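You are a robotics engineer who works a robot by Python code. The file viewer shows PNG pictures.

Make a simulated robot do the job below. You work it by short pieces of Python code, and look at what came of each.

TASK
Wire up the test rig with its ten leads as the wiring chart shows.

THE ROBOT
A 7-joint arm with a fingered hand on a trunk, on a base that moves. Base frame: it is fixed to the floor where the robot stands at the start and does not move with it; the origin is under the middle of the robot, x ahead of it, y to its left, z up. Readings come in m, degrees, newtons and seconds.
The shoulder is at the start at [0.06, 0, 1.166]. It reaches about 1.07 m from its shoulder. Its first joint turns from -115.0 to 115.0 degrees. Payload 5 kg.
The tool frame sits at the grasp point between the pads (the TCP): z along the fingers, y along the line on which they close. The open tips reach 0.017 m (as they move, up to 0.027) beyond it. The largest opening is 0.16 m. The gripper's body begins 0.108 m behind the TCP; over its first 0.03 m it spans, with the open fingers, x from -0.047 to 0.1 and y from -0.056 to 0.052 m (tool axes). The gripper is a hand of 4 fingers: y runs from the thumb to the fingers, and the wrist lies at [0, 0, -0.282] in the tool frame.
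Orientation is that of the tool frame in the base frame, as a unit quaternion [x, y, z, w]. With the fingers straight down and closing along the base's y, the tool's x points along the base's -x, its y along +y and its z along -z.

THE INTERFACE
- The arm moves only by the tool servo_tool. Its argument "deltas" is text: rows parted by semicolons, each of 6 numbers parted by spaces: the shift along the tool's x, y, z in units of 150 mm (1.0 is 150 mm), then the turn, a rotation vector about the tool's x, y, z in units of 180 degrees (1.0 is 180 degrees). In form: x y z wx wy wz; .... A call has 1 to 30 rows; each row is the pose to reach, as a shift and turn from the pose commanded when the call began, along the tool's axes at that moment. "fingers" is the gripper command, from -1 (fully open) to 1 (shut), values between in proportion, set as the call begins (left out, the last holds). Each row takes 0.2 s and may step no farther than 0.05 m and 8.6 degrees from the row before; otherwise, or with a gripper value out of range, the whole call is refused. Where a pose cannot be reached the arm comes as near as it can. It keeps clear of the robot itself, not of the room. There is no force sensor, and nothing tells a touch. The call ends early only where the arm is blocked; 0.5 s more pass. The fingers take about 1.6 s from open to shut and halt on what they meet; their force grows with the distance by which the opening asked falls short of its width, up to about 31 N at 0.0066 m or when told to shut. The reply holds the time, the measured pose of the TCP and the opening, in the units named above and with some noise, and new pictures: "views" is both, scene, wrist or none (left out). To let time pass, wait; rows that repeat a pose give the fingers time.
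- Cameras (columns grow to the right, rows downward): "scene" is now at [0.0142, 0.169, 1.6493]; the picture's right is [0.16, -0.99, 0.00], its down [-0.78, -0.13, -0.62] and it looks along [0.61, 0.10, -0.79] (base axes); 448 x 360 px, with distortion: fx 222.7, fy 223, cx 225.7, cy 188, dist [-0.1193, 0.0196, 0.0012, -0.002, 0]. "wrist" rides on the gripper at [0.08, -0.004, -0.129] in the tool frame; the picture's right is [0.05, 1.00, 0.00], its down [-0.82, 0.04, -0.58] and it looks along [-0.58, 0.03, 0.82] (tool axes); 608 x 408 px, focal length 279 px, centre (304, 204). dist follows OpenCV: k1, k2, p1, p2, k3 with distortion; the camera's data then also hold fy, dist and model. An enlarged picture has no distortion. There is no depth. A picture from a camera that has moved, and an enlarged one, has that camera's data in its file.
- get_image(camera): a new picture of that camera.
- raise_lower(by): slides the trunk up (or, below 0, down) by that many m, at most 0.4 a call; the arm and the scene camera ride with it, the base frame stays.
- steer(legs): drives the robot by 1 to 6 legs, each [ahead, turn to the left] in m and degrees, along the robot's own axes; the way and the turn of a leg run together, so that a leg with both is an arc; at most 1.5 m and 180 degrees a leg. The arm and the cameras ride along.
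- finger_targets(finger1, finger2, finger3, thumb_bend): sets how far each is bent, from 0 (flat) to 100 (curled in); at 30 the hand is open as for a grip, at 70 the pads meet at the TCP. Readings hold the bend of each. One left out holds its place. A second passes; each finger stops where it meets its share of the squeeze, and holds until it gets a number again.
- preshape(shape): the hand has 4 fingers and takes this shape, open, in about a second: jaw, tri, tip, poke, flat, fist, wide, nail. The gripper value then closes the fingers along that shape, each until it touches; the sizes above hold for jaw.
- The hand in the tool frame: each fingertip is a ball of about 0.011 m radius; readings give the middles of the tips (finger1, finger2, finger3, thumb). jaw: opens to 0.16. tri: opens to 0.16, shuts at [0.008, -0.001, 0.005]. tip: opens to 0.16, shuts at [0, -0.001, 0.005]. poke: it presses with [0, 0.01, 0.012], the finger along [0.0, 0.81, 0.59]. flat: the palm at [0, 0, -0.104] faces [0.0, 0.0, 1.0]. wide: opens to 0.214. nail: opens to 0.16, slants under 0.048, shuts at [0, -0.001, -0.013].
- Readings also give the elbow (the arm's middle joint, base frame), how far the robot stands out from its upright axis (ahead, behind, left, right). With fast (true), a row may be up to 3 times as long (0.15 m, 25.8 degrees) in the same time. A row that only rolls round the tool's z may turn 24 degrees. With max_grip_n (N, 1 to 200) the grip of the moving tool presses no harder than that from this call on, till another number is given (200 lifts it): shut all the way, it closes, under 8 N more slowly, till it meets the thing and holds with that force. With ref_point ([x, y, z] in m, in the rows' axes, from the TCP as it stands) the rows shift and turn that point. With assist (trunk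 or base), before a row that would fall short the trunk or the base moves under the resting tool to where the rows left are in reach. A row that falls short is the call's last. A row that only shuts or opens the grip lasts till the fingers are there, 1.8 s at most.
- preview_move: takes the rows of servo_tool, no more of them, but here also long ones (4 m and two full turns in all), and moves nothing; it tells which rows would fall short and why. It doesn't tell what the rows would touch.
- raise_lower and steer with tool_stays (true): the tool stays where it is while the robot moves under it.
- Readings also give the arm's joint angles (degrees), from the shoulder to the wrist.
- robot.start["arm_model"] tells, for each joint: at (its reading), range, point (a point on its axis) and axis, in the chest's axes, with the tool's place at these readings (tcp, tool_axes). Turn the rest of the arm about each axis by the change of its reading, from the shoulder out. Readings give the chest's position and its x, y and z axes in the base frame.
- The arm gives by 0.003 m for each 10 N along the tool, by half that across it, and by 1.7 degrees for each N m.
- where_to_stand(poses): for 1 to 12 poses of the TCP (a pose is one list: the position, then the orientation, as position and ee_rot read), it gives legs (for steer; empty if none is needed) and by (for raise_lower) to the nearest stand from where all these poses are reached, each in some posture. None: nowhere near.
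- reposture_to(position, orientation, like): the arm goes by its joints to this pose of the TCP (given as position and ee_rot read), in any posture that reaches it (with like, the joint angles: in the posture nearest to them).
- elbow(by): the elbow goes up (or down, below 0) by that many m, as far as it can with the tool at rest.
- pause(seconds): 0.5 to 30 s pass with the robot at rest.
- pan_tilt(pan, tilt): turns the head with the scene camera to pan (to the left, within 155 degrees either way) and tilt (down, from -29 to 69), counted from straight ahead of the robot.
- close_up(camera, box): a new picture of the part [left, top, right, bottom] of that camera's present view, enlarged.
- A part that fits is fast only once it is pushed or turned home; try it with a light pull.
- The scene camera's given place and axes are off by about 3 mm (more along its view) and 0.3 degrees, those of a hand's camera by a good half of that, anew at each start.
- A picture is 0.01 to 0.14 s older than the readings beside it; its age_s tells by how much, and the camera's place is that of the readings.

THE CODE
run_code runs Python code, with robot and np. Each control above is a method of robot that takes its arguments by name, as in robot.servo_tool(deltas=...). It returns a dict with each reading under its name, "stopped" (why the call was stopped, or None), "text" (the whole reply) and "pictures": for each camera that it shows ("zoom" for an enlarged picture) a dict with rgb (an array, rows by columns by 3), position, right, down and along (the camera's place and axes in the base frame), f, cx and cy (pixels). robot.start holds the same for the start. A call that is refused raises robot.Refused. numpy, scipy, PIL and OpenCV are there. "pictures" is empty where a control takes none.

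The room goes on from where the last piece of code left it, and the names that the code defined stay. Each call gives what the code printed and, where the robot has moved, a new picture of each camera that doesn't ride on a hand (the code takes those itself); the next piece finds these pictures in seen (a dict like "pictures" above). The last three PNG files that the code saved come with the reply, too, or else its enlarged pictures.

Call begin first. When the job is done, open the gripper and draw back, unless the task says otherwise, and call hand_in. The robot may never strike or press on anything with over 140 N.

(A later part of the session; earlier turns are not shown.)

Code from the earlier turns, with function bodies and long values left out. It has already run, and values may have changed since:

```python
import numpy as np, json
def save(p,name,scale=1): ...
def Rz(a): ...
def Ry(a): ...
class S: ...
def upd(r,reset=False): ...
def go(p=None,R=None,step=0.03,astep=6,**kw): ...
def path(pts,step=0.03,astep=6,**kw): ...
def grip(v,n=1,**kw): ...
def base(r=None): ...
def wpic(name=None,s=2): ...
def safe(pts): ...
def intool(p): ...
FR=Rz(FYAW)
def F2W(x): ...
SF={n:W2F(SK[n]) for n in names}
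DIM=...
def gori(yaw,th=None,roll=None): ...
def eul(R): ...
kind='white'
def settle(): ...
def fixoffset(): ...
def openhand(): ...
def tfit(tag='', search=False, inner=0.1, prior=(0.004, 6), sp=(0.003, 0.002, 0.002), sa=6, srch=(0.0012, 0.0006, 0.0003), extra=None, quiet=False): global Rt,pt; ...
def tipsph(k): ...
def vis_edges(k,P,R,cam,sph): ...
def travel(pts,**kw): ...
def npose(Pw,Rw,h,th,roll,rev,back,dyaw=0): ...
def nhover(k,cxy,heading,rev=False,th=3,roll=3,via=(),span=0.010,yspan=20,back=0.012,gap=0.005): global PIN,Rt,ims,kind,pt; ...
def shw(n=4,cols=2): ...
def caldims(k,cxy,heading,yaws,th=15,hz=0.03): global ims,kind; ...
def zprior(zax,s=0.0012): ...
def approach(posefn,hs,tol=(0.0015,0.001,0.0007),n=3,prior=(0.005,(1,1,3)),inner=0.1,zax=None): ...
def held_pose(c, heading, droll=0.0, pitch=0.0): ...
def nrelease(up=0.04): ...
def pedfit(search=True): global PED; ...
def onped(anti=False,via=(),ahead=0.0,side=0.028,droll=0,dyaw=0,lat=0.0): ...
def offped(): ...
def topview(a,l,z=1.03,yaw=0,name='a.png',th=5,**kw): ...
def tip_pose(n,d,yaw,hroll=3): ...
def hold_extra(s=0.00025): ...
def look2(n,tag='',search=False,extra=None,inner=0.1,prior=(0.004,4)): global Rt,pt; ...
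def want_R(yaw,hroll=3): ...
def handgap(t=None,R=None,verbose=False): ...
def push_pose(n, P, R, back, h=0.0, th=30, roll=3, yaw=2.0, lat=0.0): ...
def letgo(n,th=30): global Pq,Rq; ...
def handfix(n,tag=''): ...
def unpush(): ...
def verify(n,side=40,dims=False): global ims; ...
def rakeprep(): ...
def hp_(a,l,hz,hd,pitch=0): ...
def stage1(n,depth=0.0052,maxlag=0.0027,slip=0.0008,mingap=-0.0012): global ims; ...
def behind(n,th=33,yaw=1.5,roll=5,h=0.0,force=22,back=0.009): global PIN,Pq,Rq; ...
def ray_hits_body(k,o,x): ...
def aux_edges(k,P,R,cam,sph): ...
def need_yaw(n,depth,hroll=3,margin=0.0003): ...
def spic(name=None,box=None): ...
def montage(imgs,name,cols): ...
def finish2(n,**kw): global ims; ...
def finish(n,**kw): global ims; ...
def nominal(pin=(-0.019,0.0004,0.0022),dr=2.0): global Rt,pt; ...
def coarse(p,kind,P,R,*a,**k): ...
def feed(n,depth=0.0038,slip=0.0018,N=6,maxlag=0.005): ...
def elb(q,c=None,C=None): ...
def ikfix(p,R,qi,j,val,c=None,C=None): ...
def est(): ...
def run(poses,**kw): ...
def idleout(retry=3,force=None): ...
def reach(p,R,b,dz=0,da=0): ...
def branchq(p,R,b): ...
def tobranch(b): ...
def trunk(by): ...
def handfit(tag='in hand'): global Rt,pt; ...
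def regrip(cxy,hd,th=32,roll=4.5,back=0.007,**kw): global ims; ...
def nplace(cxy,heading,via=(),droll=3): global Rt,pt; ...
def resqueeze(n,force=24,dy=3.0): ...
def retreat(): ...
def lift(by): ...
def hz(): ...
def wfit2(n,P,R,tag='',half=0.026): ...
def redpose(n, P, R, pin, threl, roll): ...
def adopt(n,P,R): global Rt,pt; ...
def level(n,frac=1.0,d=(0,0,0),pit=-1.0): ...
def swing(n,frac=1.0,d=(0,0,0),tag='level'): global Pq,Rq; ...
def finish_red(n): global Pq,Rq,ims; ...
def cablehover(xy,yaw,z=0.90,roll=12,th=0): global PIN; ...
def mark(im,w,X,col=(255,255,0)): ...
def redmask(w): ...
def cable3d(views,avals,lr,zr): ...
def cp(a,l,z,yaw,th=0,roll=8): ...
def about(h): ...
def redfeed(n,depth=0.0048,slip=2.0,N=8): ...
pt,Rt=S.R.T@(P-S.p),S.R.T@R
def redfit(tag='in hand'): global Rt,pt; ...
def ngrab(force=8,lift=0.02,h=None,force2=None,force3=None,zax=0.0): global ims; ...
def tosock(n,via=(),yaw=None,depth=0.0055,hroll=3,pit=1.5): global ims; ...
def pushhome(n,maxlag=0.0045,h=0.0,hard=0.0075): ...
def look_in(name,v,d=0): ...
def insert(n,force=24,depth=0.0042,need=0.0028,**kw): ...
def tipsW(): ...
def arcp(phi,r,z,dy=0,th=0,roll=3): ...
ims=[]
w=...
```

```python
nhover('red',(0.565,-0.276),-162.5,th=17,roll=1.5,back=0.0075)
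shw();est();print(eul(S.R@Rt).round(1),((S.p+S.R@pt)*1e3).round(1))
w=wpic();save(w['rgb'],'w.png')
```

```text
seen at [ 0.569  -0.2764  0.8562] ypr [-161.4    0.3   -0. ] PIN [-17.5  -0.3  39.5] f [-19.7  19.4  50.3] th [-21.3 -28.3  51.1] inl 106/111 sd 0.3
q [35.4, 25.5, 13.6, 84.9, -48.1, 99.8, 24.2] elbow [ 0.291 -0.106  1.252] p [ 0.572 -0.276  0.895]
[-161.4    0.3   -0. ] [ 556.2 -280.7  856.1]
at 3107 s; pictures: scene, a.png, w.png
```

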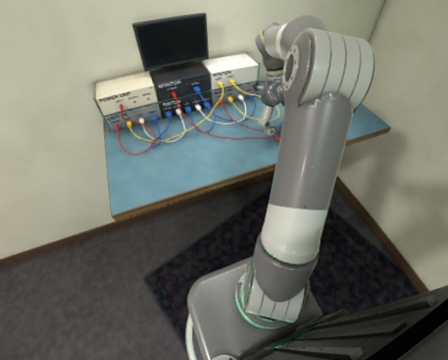

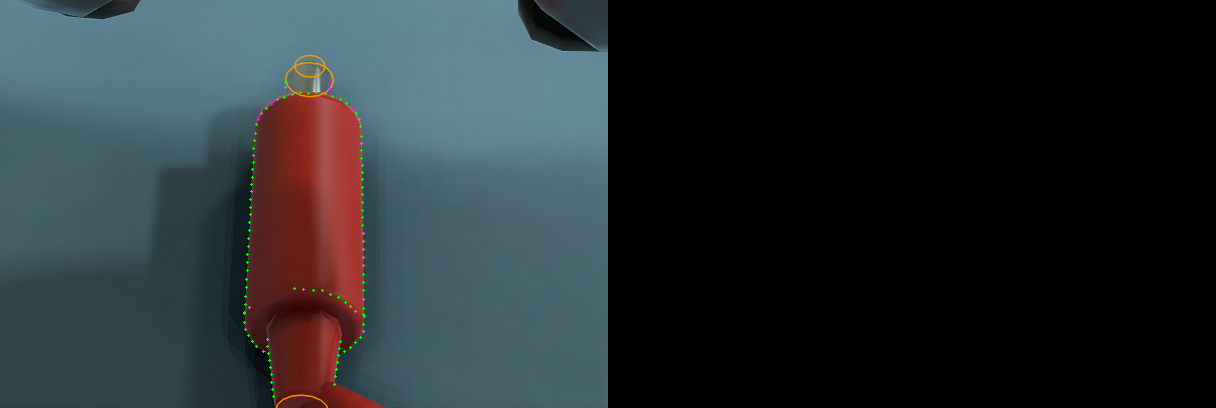

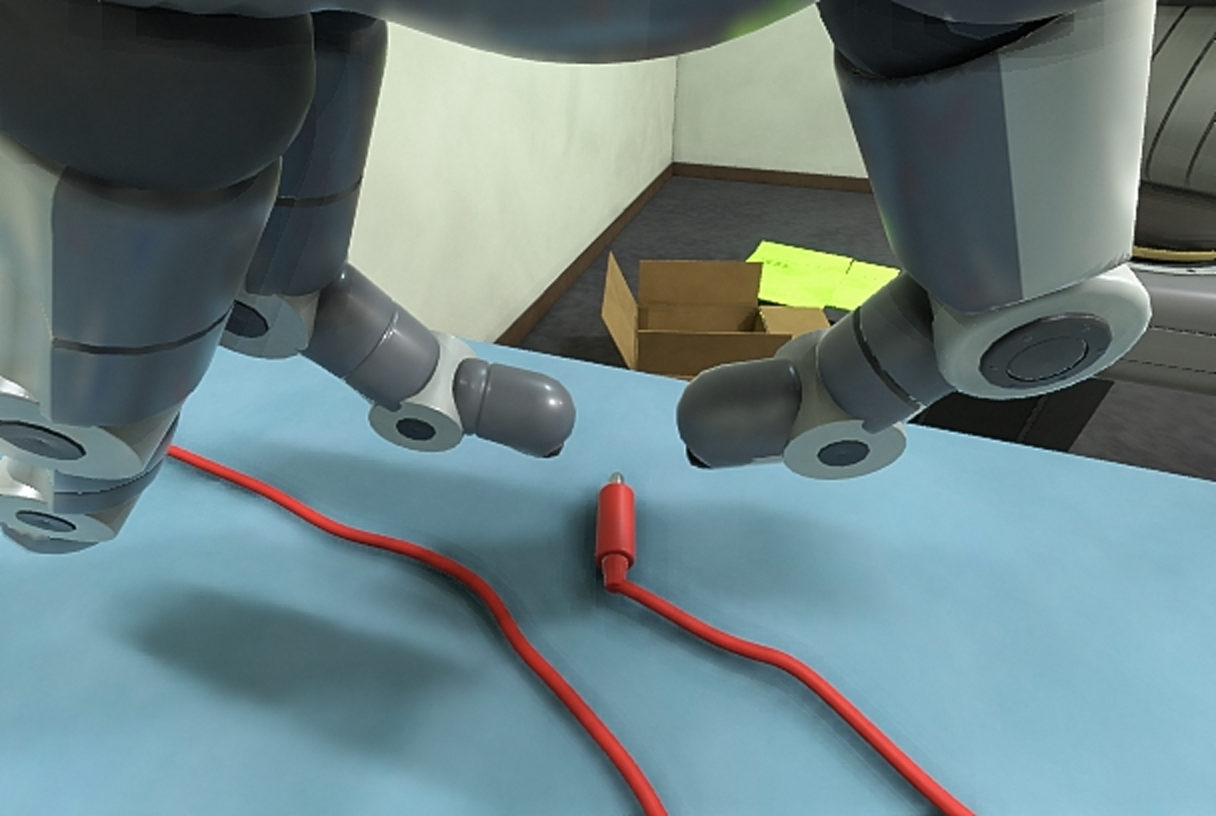

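```python
ngrab(force=5,h=-0.0042,force2=15,force3=20)
shw();est()
w=wpic();save(w['rgb'],'w.png')
```

```text
h 4.8 off [ 3.  -1.5 -1.4] read [-1.8 -0.2 -1. ] ypr [-161.2    0.8   -0. ] z 5.3 inl 98/104
h -4.2 off [-1.2  0.1  1. ] read [0.2 0.6 0.5] ypr [-161.6    0.5   -0. ] z 5.8 inl 103/109
h -4.2 off [0.1 0.2 0. ] read [-0.  -0.3  0.2] ypr [-161.5    0.5   -0. ] z 5.5 inl 99/107
shut 0.0051 [[0.0, 0.0123, -0.0119], [0.0006, -0.0159, -0.014]]
lifted at [ 0.5716 -0.2771  0.8763] ypr [-162.    -1.2    0. ] PIN [-18.9  -0.2  -3.7] f [-22.1  12.7   6.8] th [-22.1 -15.9   7.7] inl 43/48 sd 1.1
[0.0, 74.0, 1.0, 60.0] [[0.0002, 0.0123, -0.0116], [-0.0001, -0.0162, -0.0133]]
q [34.4, 27.0, 13.0, 86.4, -47.5, 96.5, 26.0] elbow [ 0.3   -0.108  1.248] p [ 0.577 -0.276  0.872]
at 3119 s; pictures: scene, a.png, w.png
```

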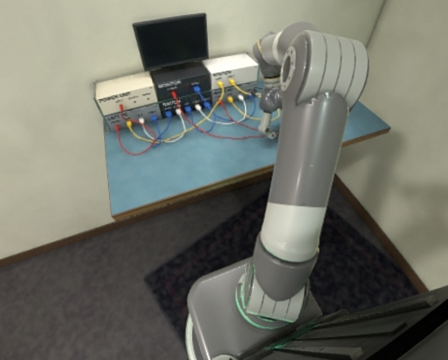

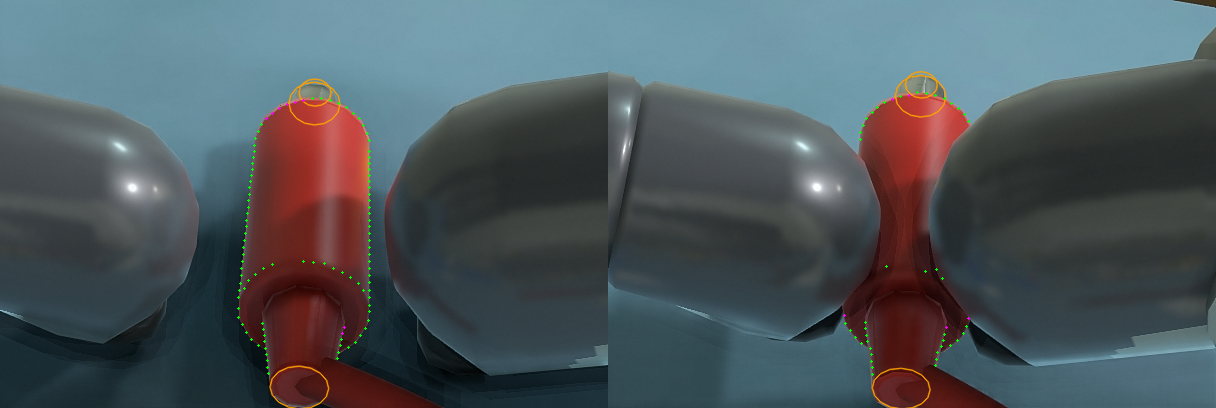

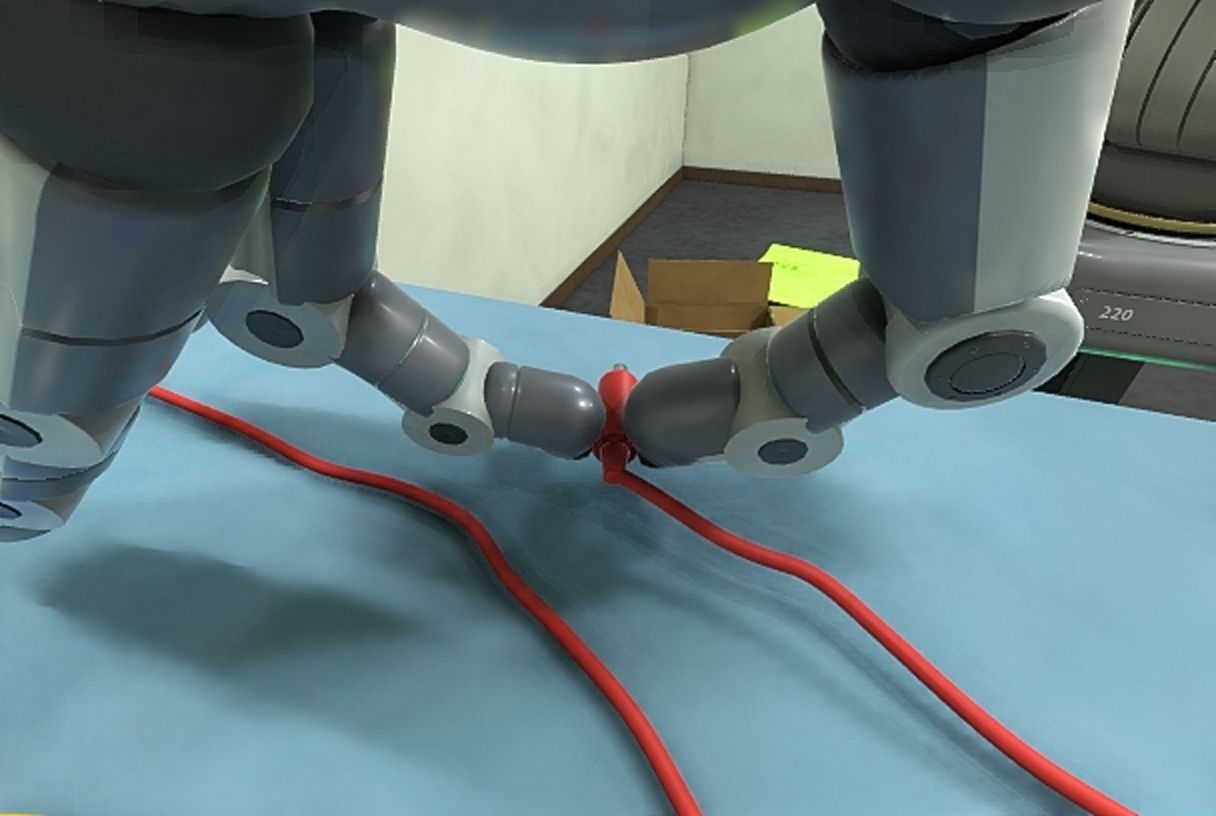

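```python
n='PU_M';S.pit=1.5
for hr in (3,20,30,35):
    for y in (1,3):
        print(hr,y,end=' ');handgap(*tip_pose(n,(0.005,0,0),y,hr),True)
travel([hp_(0.58,-0.265,0.07,-162),hp_(0.60,-0.24,0.11,-125),hp_(0.62,-0.21,0.14,-90),hp_(0.66,-0.16,0.17,-45),hp_(0.70,-0.08,0.19,-5)],step=0.015,astep=4)
settle();est()
w=wpic();save(w['rgb'],'w.png');spic('s.png',box=[80,20,320,212]);
```

```text
3 1 [  -9.4   -5.2 1000.  1000.  1000.    13.3]
3 3 [  -5.1   -1.3 1000.  1000.  1000.    12.7]
20 1 [  -8.7 1000.  1000.  1000.  1000.    13.1]
20 3 [  -4.8 1000.  1000.  1000.  1000.    12.5]
30 1 [1000. 1000. 1000. 1000. 1000.   13.]
30 3 [1000.  1000.  1000.  1000.  1000.    12.4]
35 1 [1000. 1000. 1000. 1000. 1000.   13.]
35 3 [1000.  1000.  1000.  1000.  1000.    12.4]
q [42.0, 12.6, 39.3, 84.5, -31.1, 82.8, -111.3] elbow [ 0.223 -0.058  1.291] p [ 0.695 -0.079  1.037]
at 3131 s; pictures: scene, w.png, s.png
```

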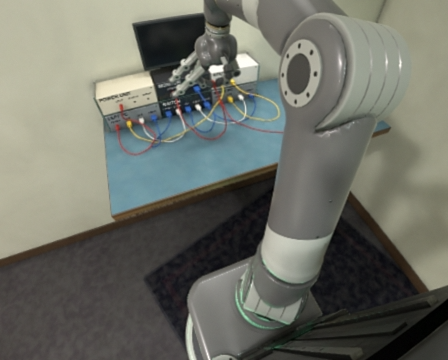

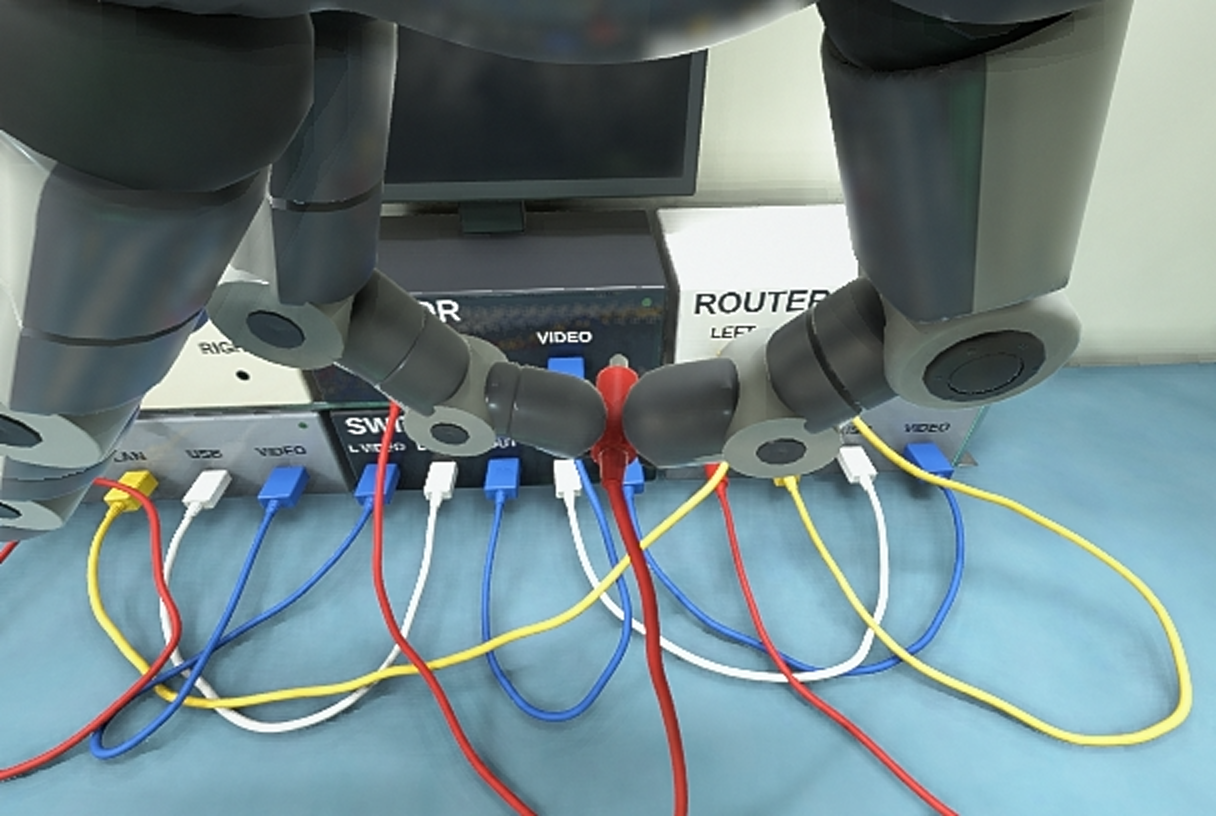

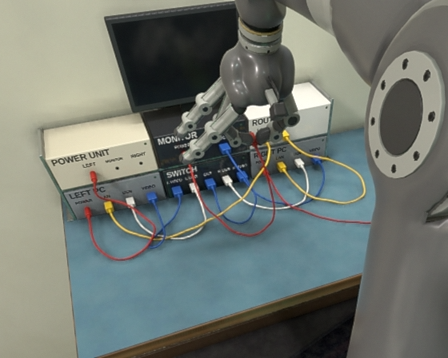

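```python
travel([hp_(0.72,0.03,0.20,-2),hp_(0.74,0.15,0.18,0)],step=0.015,astep=4);settle();est()
spic('s.png',box=[80,50,240,178]);
S.nosearch=True
S.pit=1.5
tg=tip_pose(n,(-0.06,0,0.04),1,31)
tosock(n,via=[tg],yaw=1,hroll=31,pit=1.5)
shw();est()
w=wpic();save(w['rgb'],'w.png')
```

```text
q [15.8, 23.4, 43.6, 74.5, -47.3, 87.4, -88.1] elbow [ 0.301 -0.02   1.264] p [0.735 0.151 1.027]
arrive tip [-15.57  -0.24   2.13] ypr [-2.6 -8.1 29.7] PIN [-19.1  -0.4  -3.3] lag [-1.   1.1 -1.9] gap 33.2 inl 39/45 sd 0.9 N 26
near tip [-5.62  1.21  0.67] ypr [ 1.4 -1.2 29.6] PIN [-18.9  -0.4  -3.5] lag [ 0.5  1.1 -0.1] gap 22.3 inl 52/52 sd 0.9 N 24
h [-3.7 -3.3 -3.5] yaw 1
q [23.0, 43.6, 48.6, 63.9, -25.6, 78.9, -99.2] elbow [ 0.395 -0.081  1.182] p [0.816 0.179 0.949]
at 3141 s; pictures: scene, s.png, a.png, w.png
```

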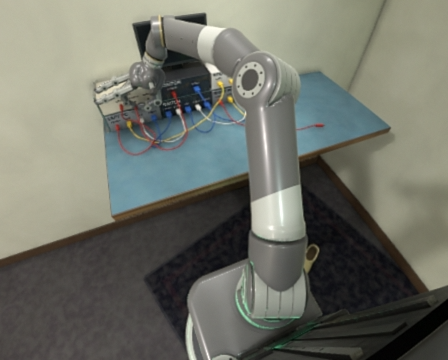

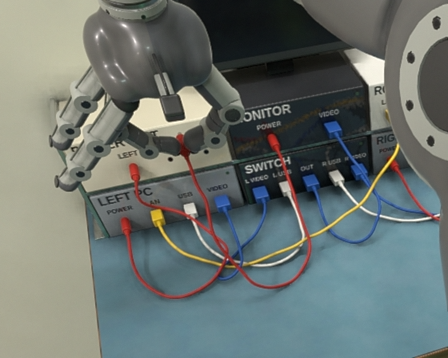

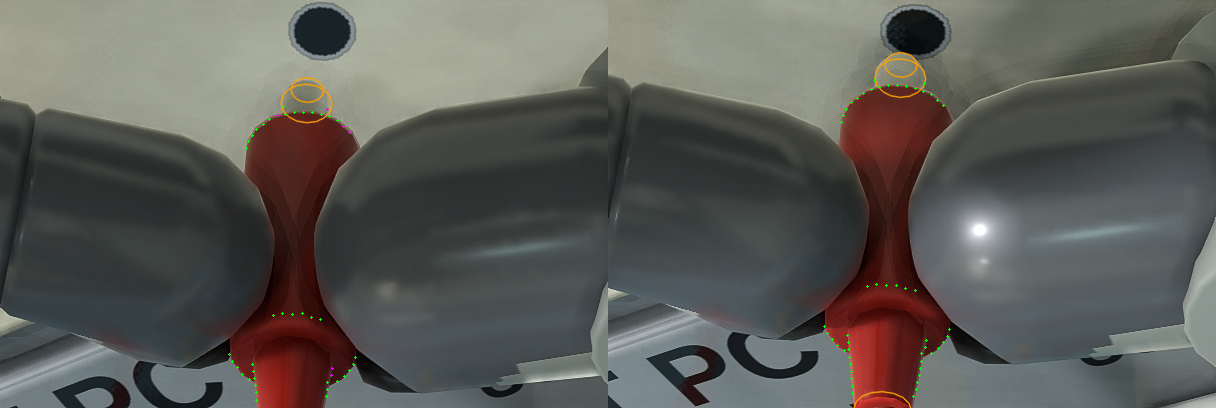

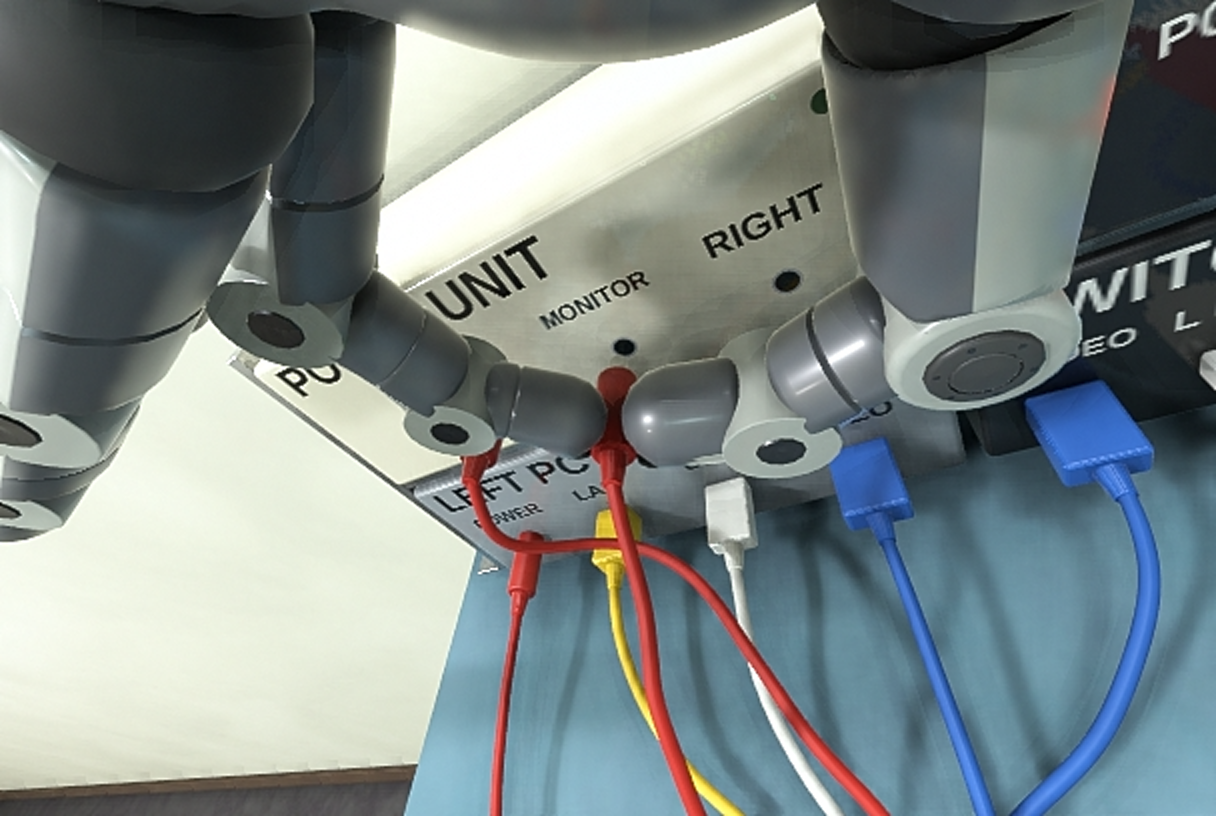

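```python
ok=stage1(n,depth=0.005,maxlag=0.0045,slip=0.0008)
ims=ims[-4:];shw()
```

```text
line tip [-3.07 -1.09  0.53] ypr [ 0.8 -1.2 29.6] PIN [-18.9  -0.4  -3.5] lag [-0.1 -1.   0.3] gap 19.9 inl 51/52 sd 0.3 N 25
line tip [-3.46  0.26  0.49] ypr [ 0.9 -1.6 29.4] PIN [-18.9  -0.4  -3.5] lag [-0.5  0.2  0.2] gap 20.3 inl 52/52 sd 0.3 N 22
in0 tip [-2.13  0.89  0.39] ypr [ 0.9 -1.7 29.4] PIN [-18.9  -0.4  -3.5] lag [-0.5  0.8  0.1] gap 18.9 inl 50/52 sd 0.4 N 23
in1 tip [-0.63 -0.34  0.6 ] ypr [ 1.1 -1.9 29.4] PIN [-18.9  -0.5  -3.5] lag [-0.8  0.1  0.3] gap 17.4 inl 52/53 sd 0.4 N 26
in2 tip [-0.34 -0.24  0.48] ypr [-0.1 -3.7 29.4] PIN [-19.   -0.5  -3.5] lag [-1.7  0.5 -0.4] gap 17.1 inl 52/54 sd 0.4 N 24
in3 tip [ 1.09 -0.19  0.41] ypr [-1.  -5.6 29.5] PIN [-19.   -0.5  -3.5] lag [-1.2  0.9 -1.2] gap 15.4 inl 52/55 sd 0.3 N 25
in4 tip [ 1.65 -0.13  0.42] ypr [-0.7 -6.1 29.5] PIN [-18.2  -0.5  -3.4] lag [-1.1  0.6 -1.2] gap 14.0 inl 55/59 sd 0.3 N 26
in5 tip [ 1.74 -0.25  0.44] ypr [-1.  -6.4 29.5] PIN [-18.2  -0.5  -3.4] lag [-2.2  0.6 -1.3] gap 13.9 inl 54/59 sd 0.3 N 26
in6 tip [ 3.96 -1.58  4.06] ypr [ -3.3 -11.7  29.9] PIN [-18.7  -0.4  -3.6] lag [-0.9  0.5 -0.4] gap 11.3 inl 31/43 sd 0.5 N 25
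in7 tip [ 4.89 -0.38  5.85] ypr [ -2.4 -15.8  29.6] PIN [-18.8  -0.8  -3.6] lag [-0.7  0.9 -0.8] gap 9.8 inl 28/39 sd 0.5 N 25
in8 tip [5.97 0.8  4.5 ] ypr [  0.6 -11.6  28.9] PIN [-17.4  -1.1  -3.4] lag [-0.4  0.3  0.2] gap 8.2 inl 31/43 sd 0.4 N 23
deep enough
stage 1 False
at 3152 s; pictures: scene, a.png
```

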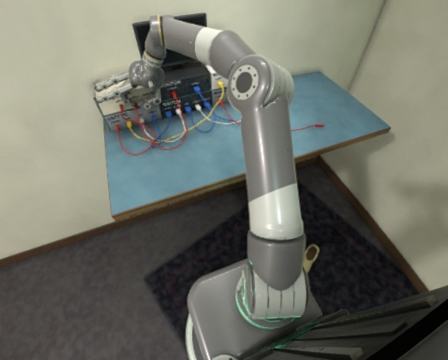

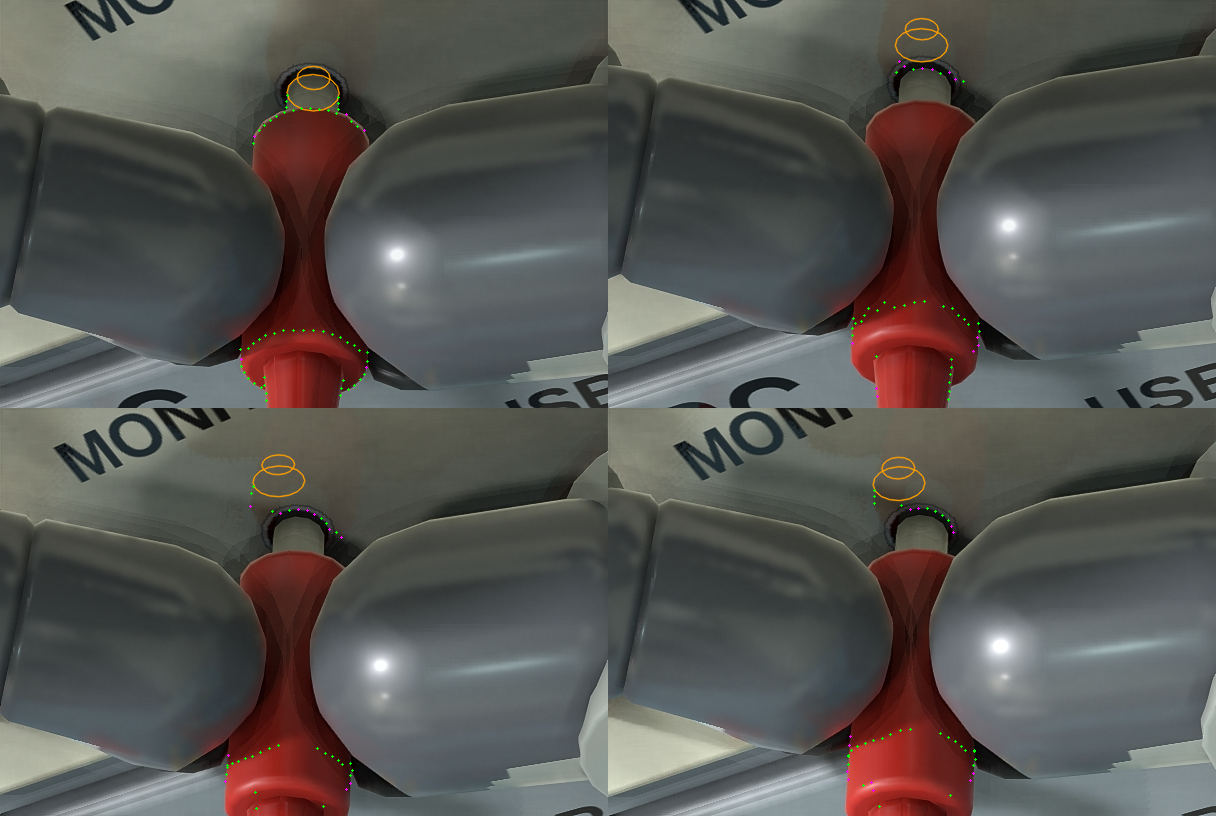

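```python
ims=[]
R0=Rz(-1)@Ry(-6);T=np.array([DIM[kind]['T'],0,0])
Pq,Rq=wfit2(n,np.array([0.0018,0,0.0004])-R0@T,R0,'refit');shw()
```

```text
refit tip [ 3.11 -0.06  0.21] ypr [-3.3 -8.7  0.3] PIN [-13.8   0.   -1. ] lag [-0.4  0.4  0.2] gap 8.2 inl 70/72 sd 0.3 N 27
at 3153 s; pictures: scene, a.png
```

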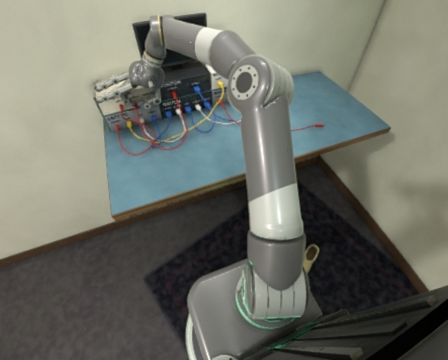

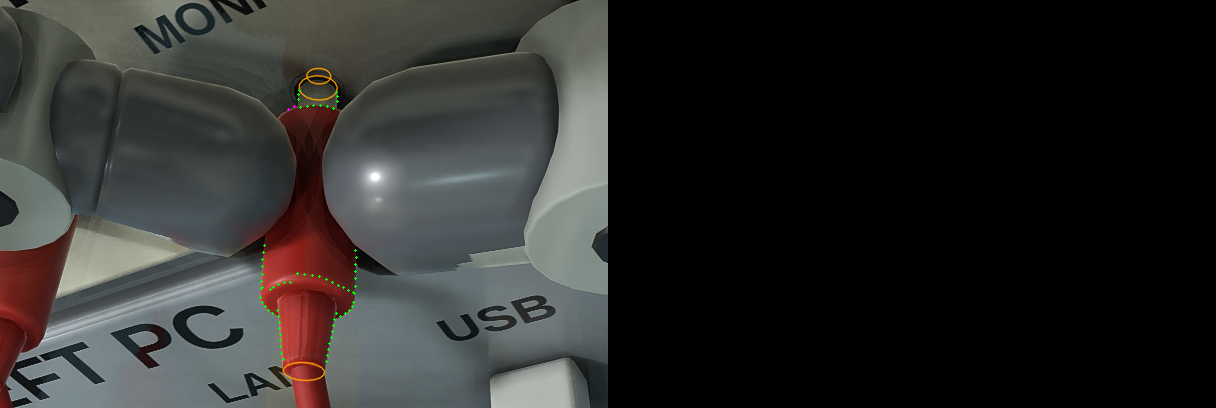

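```python
S.nosearch=False
ims=[];go(S.p+FR@np.array([min(S.lag[0]+0.0003,0),S.lag[1]*0.7,S.lag[2]*0.7]),step=0.002)
grip(1-(DIM[kind]['W']+0.003)/0.08,2,max_grip_n=200);Pq,Rq=wfit2(n,Pq,Rq,'let go');fixoffset()
go(S.p+S.R@[0,0,-0.016],step=0.004);go(S.p+[-0.025,0,0.012],step=0.008)
y,p_,_=eul(Rq);Rq=Rz(y)@Ry(p_)
behind(n);shw();est()
w=wpic();save(w['rgb'],'w.png')
```

```text
let go tip [ 3.45 -0.25  0.62] ypr [ -4.5 -11.7   1.2] PIN [-13.9  -0.5  -0.3] lag [-0.  -0.1 -0.1] gap 7.9 inl 101/121 sd 0.3 N 30
STOPPED: None ['out of reach, approached as far as the arm can: row 6 (row 6: the arm is stretched; short by 0.0 m and 4.0 degrees)']
q [1.2, 63.5, 33.4, 11.6, -55.2, 143.7, -131.0] elbow [0.481 0.018 1.064] p [0.803 0.173 0.976]
Traceback (most recent call last):
  File "code326", line 7, in <module>
    behind(n);shw();est()
    ~~~~~~^^^
  File "code165", line 8, in behind
    grip(0.80,2,max_grip_n=200);PIN=np.array([0,0.0,0.0055])
    ~~~~^^^^^^^^^^^^^^^^^^^^^^^
  File "code15", line 3, in grip
    return run([(S.p,S.R)]*n,fingers=float(v),**kw)
  File "code210", line 10, in run
    if r['elbow'][2]<S.minelb: est();raise RuntimeError('elbow low')
                                     ^^^^^^^^^^^^^^^^^^^^^^^^^^^^^^^
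RuntimeError: elbow low
at 3163 s; pictures: scene, 6655_zoom.png, 6656_zoom.png
```

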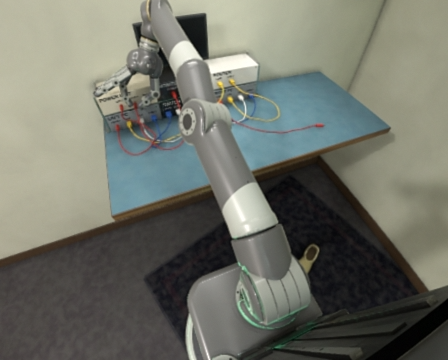

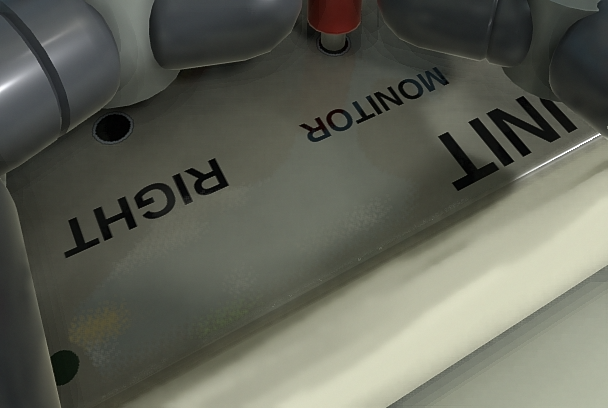

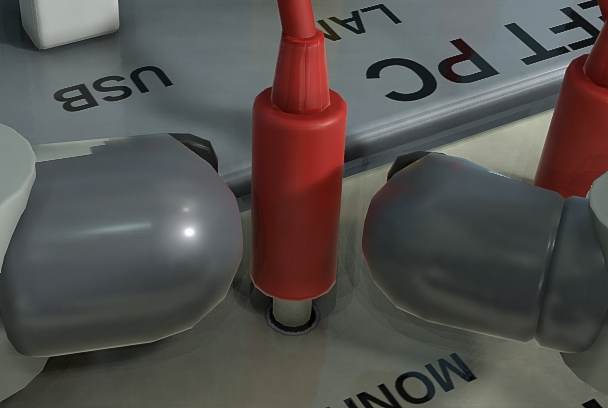

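```python
print(S.last['text']);print(S.p,S.R.round(2),'wrist',S.p+S.R@[0,0,-0.282]);print(base())
print(gori(0,33,0).round(2))
w=wpic();save(w['rgb'],'w.png');spic('s.png',box=[60,0,300,192]);
```

```text
clock: 3163.2
position: [0.4689, 0.6735, 0.9755]
ee_rot: [-0.36, 0.894, 0.206, -0.17]
gripper_width: 0.016
shape: tip
bend: [2.0, 67.0, 7.0, 66.0]
fingertips: [[0.03, 0.1232, -0.014], [-0.0001, 0.0173, 0.0054], [-0.0296, 0.1169, -0.0082], [-0.0003, -0.019, 0.0039]]
joint angles: [1.2, 63.5, 33.4, 11.6, -55.2, 143.7, -131.0]
elbow: [0.339, 0.3413, 1.0641]
joints allow a turn about the tool's z of: [310.0, -40.0]
trunk travel left (down, up): [-0.529, 0.461]
robot x, y, heading: [0.0447, 0.0417, 43.8]
stands out: [0.858, 0.302, 0.345, 0.345]
chest position: [0.0464, 0.0409, 0.9273]
chest axes: [[0.7252, 0.6885, -0.0001], [-0.6885, 0.7252, -0.0001], [0.0, 0.0001, 1.0]]
head pan, tilt: [-22.0, 54.0]
[0.80275972 0.17258296 0.9758    ] [[-0.99  0.03 -0.16]
 [-0.05  0.87  0.49]
 [ 0.16  0.49 -0.86]] wrist [0.84840096 0.03436199 1.21732814]
(array([6.11308421e-02, 1.21226627e-05, 0.00000000e+00]), 0.7999999999999972)
[[ 0.78  0.01 -0.63]
 [-0.02  1.    0.  ]
 [ 0.63  0.01  0.78]]
at 3163 s; pictures: w.png, s.png
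```

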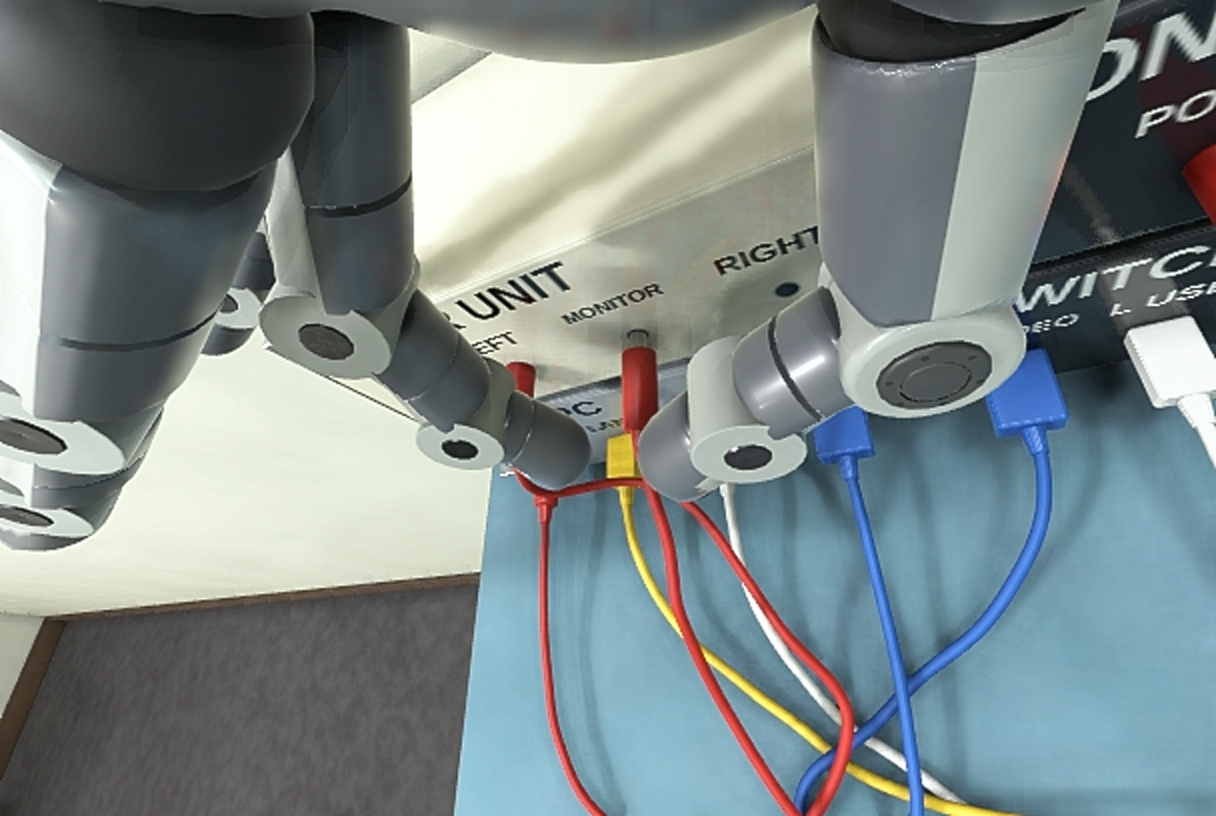

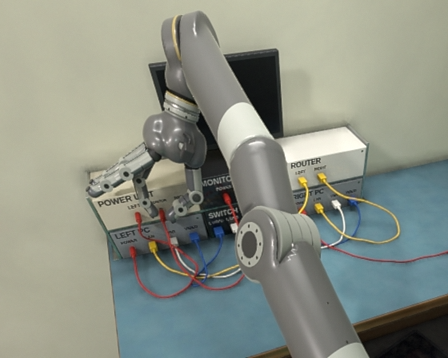

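```python
import types,dis
def gl(code):
    s={i.argval for i in dis.get_instructions(code) if i.opname=='LOAD_GLOBAL'}
    for c in code.co_consts:
        if isinstance(c,types.CodeType): s|=gl(c)
    return s
used={}
for nm_,fn_ in list(globals().items()):
    if isinstance(fn_,types.FunctionType) and fn_.__globals__ is globals():
        for g_ in gl(fn_.__code__):
            if g_ in globals() and not callable(globals()[g_]) and not isinstance(globals()[g_],types.ModuleType): used.setdefault(g_,[]).append(nm_)
for g_,v_ in sorted(used.items()): print(g_,v_[:6])
```

```text
AX ['fk']
BIAS ['fit2']
BW ['W', 'B', 'toW', 'upd', 'chest', 'repost']
C0 ['reach']
CAL ['bundle']
CAMP ['intool', 'toolpose', 'incmd']
CAMR ['intool', 'toolpose', 'incmd']
CF ['wpic', 'zoom', 'sync']
CR ['wpic', 'zoom', 'sync']
CT ['wpic', 'zoom', 'sync']
DIM ['pick', 'samples', 'fitplug', 'drawplug', 'hullpts', 'bootpts']
DONE ['finish2']
F3 ['look', 'lk', 'wfit', 'handgap']
FEAT ['match']
FO ['F2W', 'W2F']
FR ['F2W', 'W2F', 'match', 'level', 'look', 'nudge']
GP ['pick', 'hover', 'setpin', 'recentre', '_setpin']
HOOK ['hookpose']
MC ['match']
MH ['match']
MH_ ['match']
MW ['match']
NP ['ngrab', 'handfit']
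OBS ['bundle']
PED ['pedfit', 'onped']
PIN ['pinpose', 'descend', 'pinin', 'refit', 'refit_flat', 'tfit']
PT ['fk']
Pq ['level', 'behind', 'finish', 'swing', 'finish_red', 'redfeed']
R0 ['ori']
REC ['rec']
RES ['match']
RG ['ik', 'reach']
ROLL ['gori']
RR ['samples', 'sample3d', 'edgemodel', 'corner_edges', '_vis']
Rq ['level', 'behind', 'swing', 'finish_red', 'redfeed']
Rt ['pick', 'chk', 'mv', 'descend', 'hover', 'recentre']
SF ['level', 'sockpose', 'look', 'ex', 'worldfit', 'regrip_pose']
SOCK ['bundle']
SWP ['tobranch']
T0R ['fk']
T0p ['fk']
THETA ['gori']
THR ['maskof']
ZS ['T2']
ZT ['T2']
ZTAB ['findplug', 'descend', 'overview', 'rake', 'hover', 'scan']
_EM ['edgemodel']
be ['about']
c0 ['reach']
found ['v', 'look_in']
ims ['pick', 'snap', 'chk', 'refit', 'refit_flat', 'lk']
kind ['pick', 'chk', 'descend', 'hover', 'setpin', 'recentre']
names ['bundle']
pt ['chk', 'mv', 'descend', 'hover', 'recentre', 'carry']
q0 ['fk']
robot ['run', 'prev', 'spic', 'repost', '_run0', 'hand']
at 3163 s; pictures: none, as the robot has not moved
```

```python
R0=np.diag([-1.,1,-1]);print(gori(0,33,0).round(2),S.minelb)
_m=S.minelb;S.minelb=1.05
tgt=(F2W(SF[n]+[-0.055,0,0.035]),FR@gori(1.5,33,5))
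mid=(S.p+[-0.004,0.003,0.008],FR@gori(1.5,10,22))
print(safe([mid,tgt]))
path([mid],step=0.006,astep=3);est()
S.minelb=_m
path([tgt],step=0.006,astep=3);settle();est()
w=wpic();save(w['rgb'],'w.png')
```

```text
[[-0.84  0.    0.54]
 [ 0.    1.    0.  ]
 [-0.54  0.   -0.84]] 1.08
True
q [19.5, 39.4, 47.8, 61.8, -35.9, 86.7, -96.5] elbow [ 0.385 -0.058  1.198] p [0.799 0.176 0.984]
q [17.0, 21.8, 42.8, 87.4, -43.0, 53.4, -70.2] elbow [ 0.295 -0.024  1.271] p [0.796 0.177 0.987]
at 3168 s; pictures: scene, w.png
```

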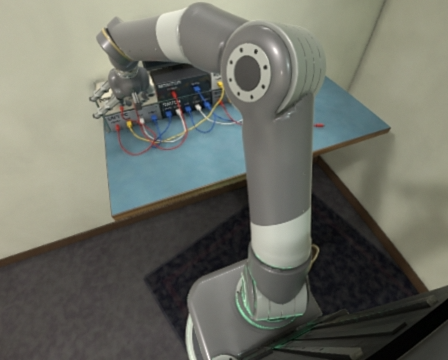

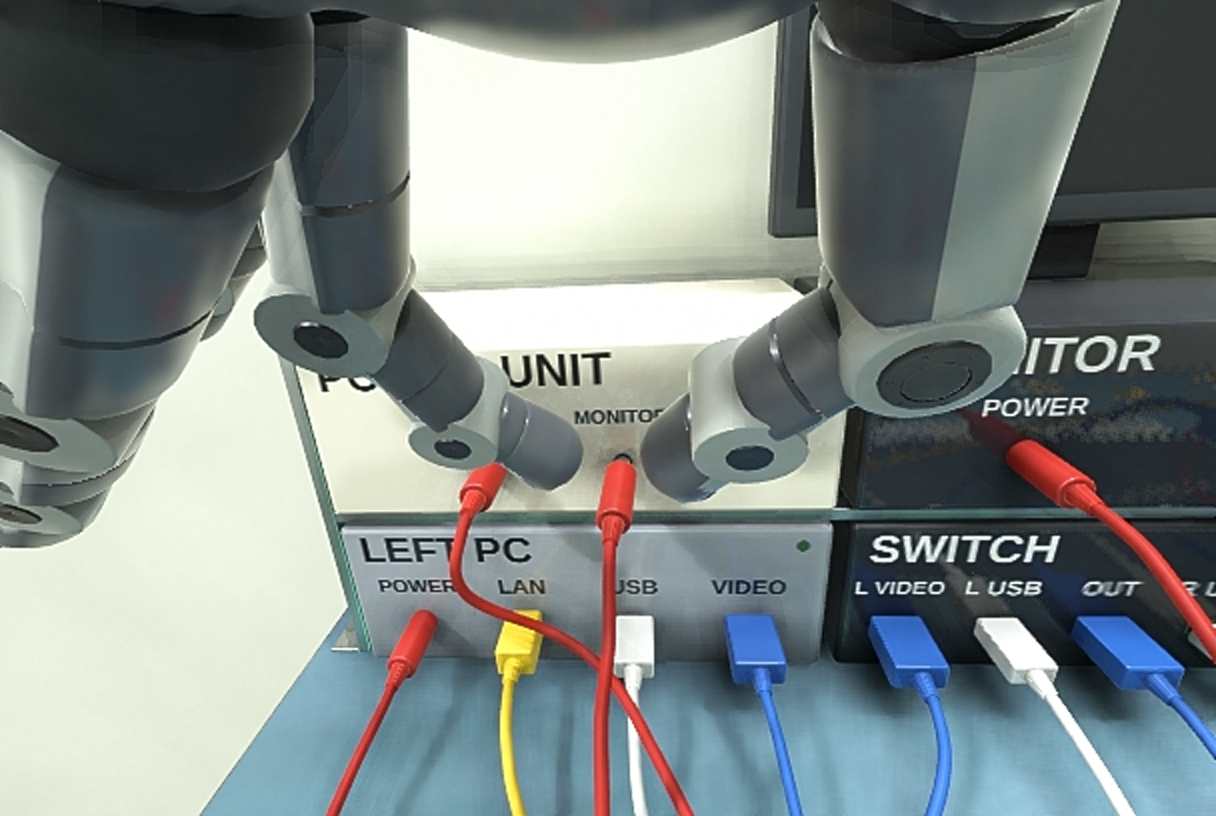

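```python
ims=[]
print(finish2(n));est()
```

```text
behind tip [3.46 0.08 0.44] ypr [-3.3 -9.9 -0.2] PIN [-36.5  -2.2  12. ] lag [-0.9 -1.8 -0.9] f3 29.1 inl 110/113 sd 0.3 N 38
placed PIN [-41.7   3.8  -8.4] lag [-0.2  1.1 -1. ] gap 18.7 [[-0.0002, 0.0178, 0.0057], [-0.0003, -0.019, 0.0039]]
stuck [7.0, 70.0, 0.0, 70.0]
start PIN [-41.2   2.6  -7.3] lag [ 0.3  0.9 -0.9] gap 19.4 [[-0.0001, 0.0099, 0.0063], [0.0007, -0.0129, 0.004]]
l0 PIN [-41.    1.5  -5. ] lag [ 0.1  1.7 -1.1] gap 19.3 [[-0.0001, 0.0099, 0.0063], [0.0007, -0.0129, 0.004]]
l1 PIN [-40.8   0.5  -1.5] lag [-0.1  1.7 -0. ] gap 19.3 [[-0.0001, 0.0099, 0.0063], [0.0007, -0.0129, 0.004]]
p0 PIN [-40.1  -0.1  -0.3] lag [-1.5  1.4  0.4] gap 18.6 [[-0.0001, 0.0099, 0.0063], [0.0007, -0.0129, 0.004]]
p1 PIN [-39.5   1.   -0.4] lag [-2.8  2.4  0.1] gap 17.8 [[-0.0001, 0.0099, 0.0063], [0.0007, -0.0129, 0.004]]
p2 PIN [-38.3   0.4  -0.7] lag [-3.6  2.3 -0.4] gap 16.5 [[-0.0001, 0.0099, 0.0063], [0.0007, -0.0129, 0.004]]
p3 PIN [-35.    0.2   0.5] lag [-2.3  2.3  0.4] gap 13.2 [[-0.0001, 0.0099, 0.0063], [0.0007, -0.0129, 0.004]]
p4 PIN [-33.8   0.2   0.5] lag [-3.1  2.3  0.7] gap 12.0 [[-0.0001, 0.0099, 0.0063], [0.0007, -0.0129, 0.004]]
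p5 PIN [-33.1  -0.3   0.3] lag [-4.4  2.   0.7] gap 11.2 [[-0.0001, 0.0099, 0.0063], [0.0007, -0.0129, 0.004]]
bottomed
locate n 32 rms 0.5 [-0.54  0.1  -0.1 ] [0.   0.02 0.05]
PU_M shoulder [0.57 0.17 0.24] [-0.8  0.2 -0. ] {'n': 111, 'inl': 108, 'rms': 0.041, 'sd': 0.35}
DONE 19
True
q [15.3, 24.1, 41.2, 86.0, -44.1, 52.7, -69.6] elbow [ 0.306 -0.021  1.262] p [0.807 0.175 0.975]
at 3190 s; pictures: scene, a.png
```

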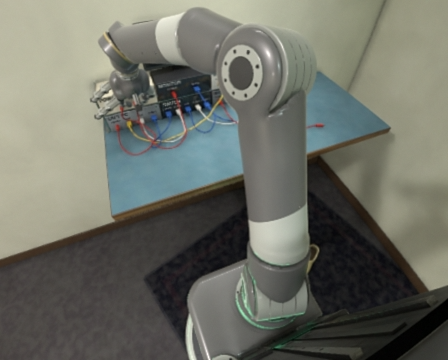

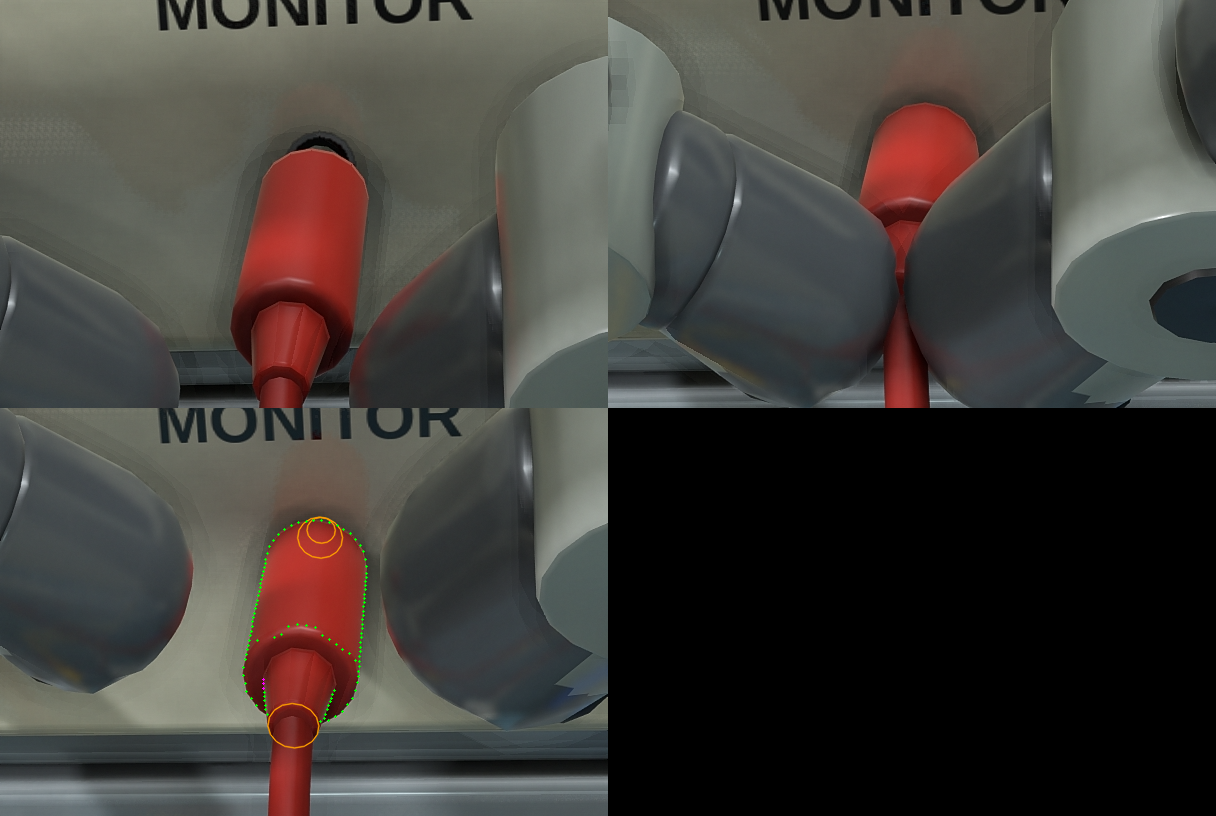

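```python
retreat()
travel([(np.array([0.66,0.0,1.10]),gori(-30,10,0)),(np.array([0.62,-0.25,1.06]),gori(-80,5,0))],step=0.025)
o=topview(0.585,-0.46,z=0.99,yaw=-108,name='a.png',arange=(0.44,0.80),lrange=(-0.2,-0.75),res=0.0005)
est();print(SF['RP_P'],F2W(SF['RP_P']))
```

```text
locate: too few 0
q [49.5, 34.2, 12.0, 55.6, -45.9, 108.2, -55.8] elbow [ 0.291 -0.183  1.221] p [ 0.585 -0.458  0.989]
[ 0.         -0.15054256  0.8731    ] [ 0.85417721 -0.15113311  0.8744    ]
at 3199 s; pictures: scene, a.png
```

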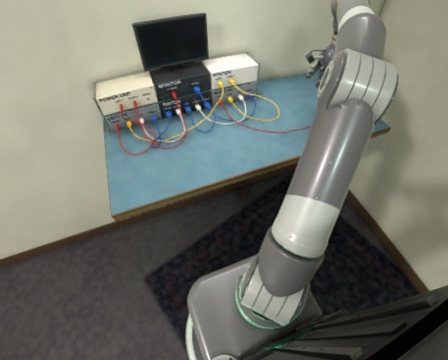

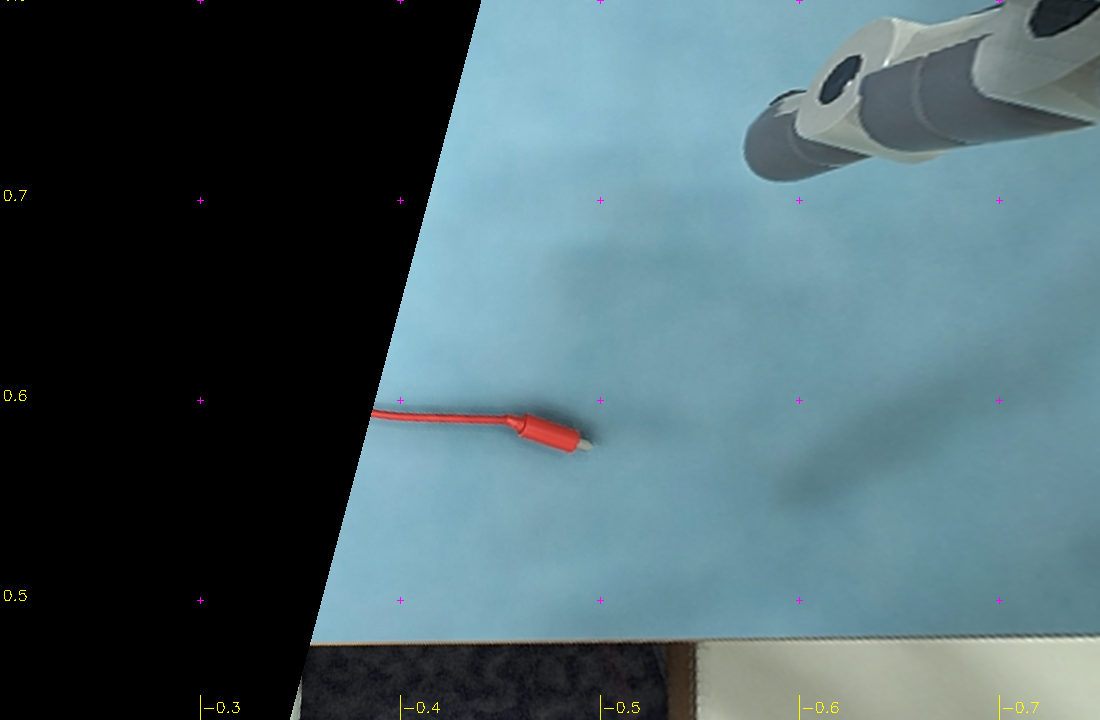

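```python
wt=intool(wpic())
def rayx(u,v,x):
    d=wt['along']+wt['right']*(u-wt['cx'])/wt['f']+wt['down']*(v-wt['cy'])/wt['f'];s=(x-wt['position'][0])/d[0];return wt['position']+s*d,s
for nm_,u_,v_,x_,rp in [('f2 distal knuckle',447,432,0.011,46),('f2 mid knuckle',275,328,0.013,66),('th distal',783,450,0.013,60),('th mid',985,368,0.016,100)]:
    X_,s_=rayx(u_,v_,x_);print(nm_,(X_*1e3).round(1),'r',round(rp*s_/wt['f']*1e3,1))
```

```text
f2 distal knuckle [ 11.   38.2 -17.9] r 10.7
f2 mid knuckle [ 13.   60.6 -53.5] r 11.8
th distal [ 13.  -38.5 -20. ] r 13.4
th mid [ 16.  -63.3 -54.1] r 16.9
at 3199 s; pictures: none, as the robot has not moved
```

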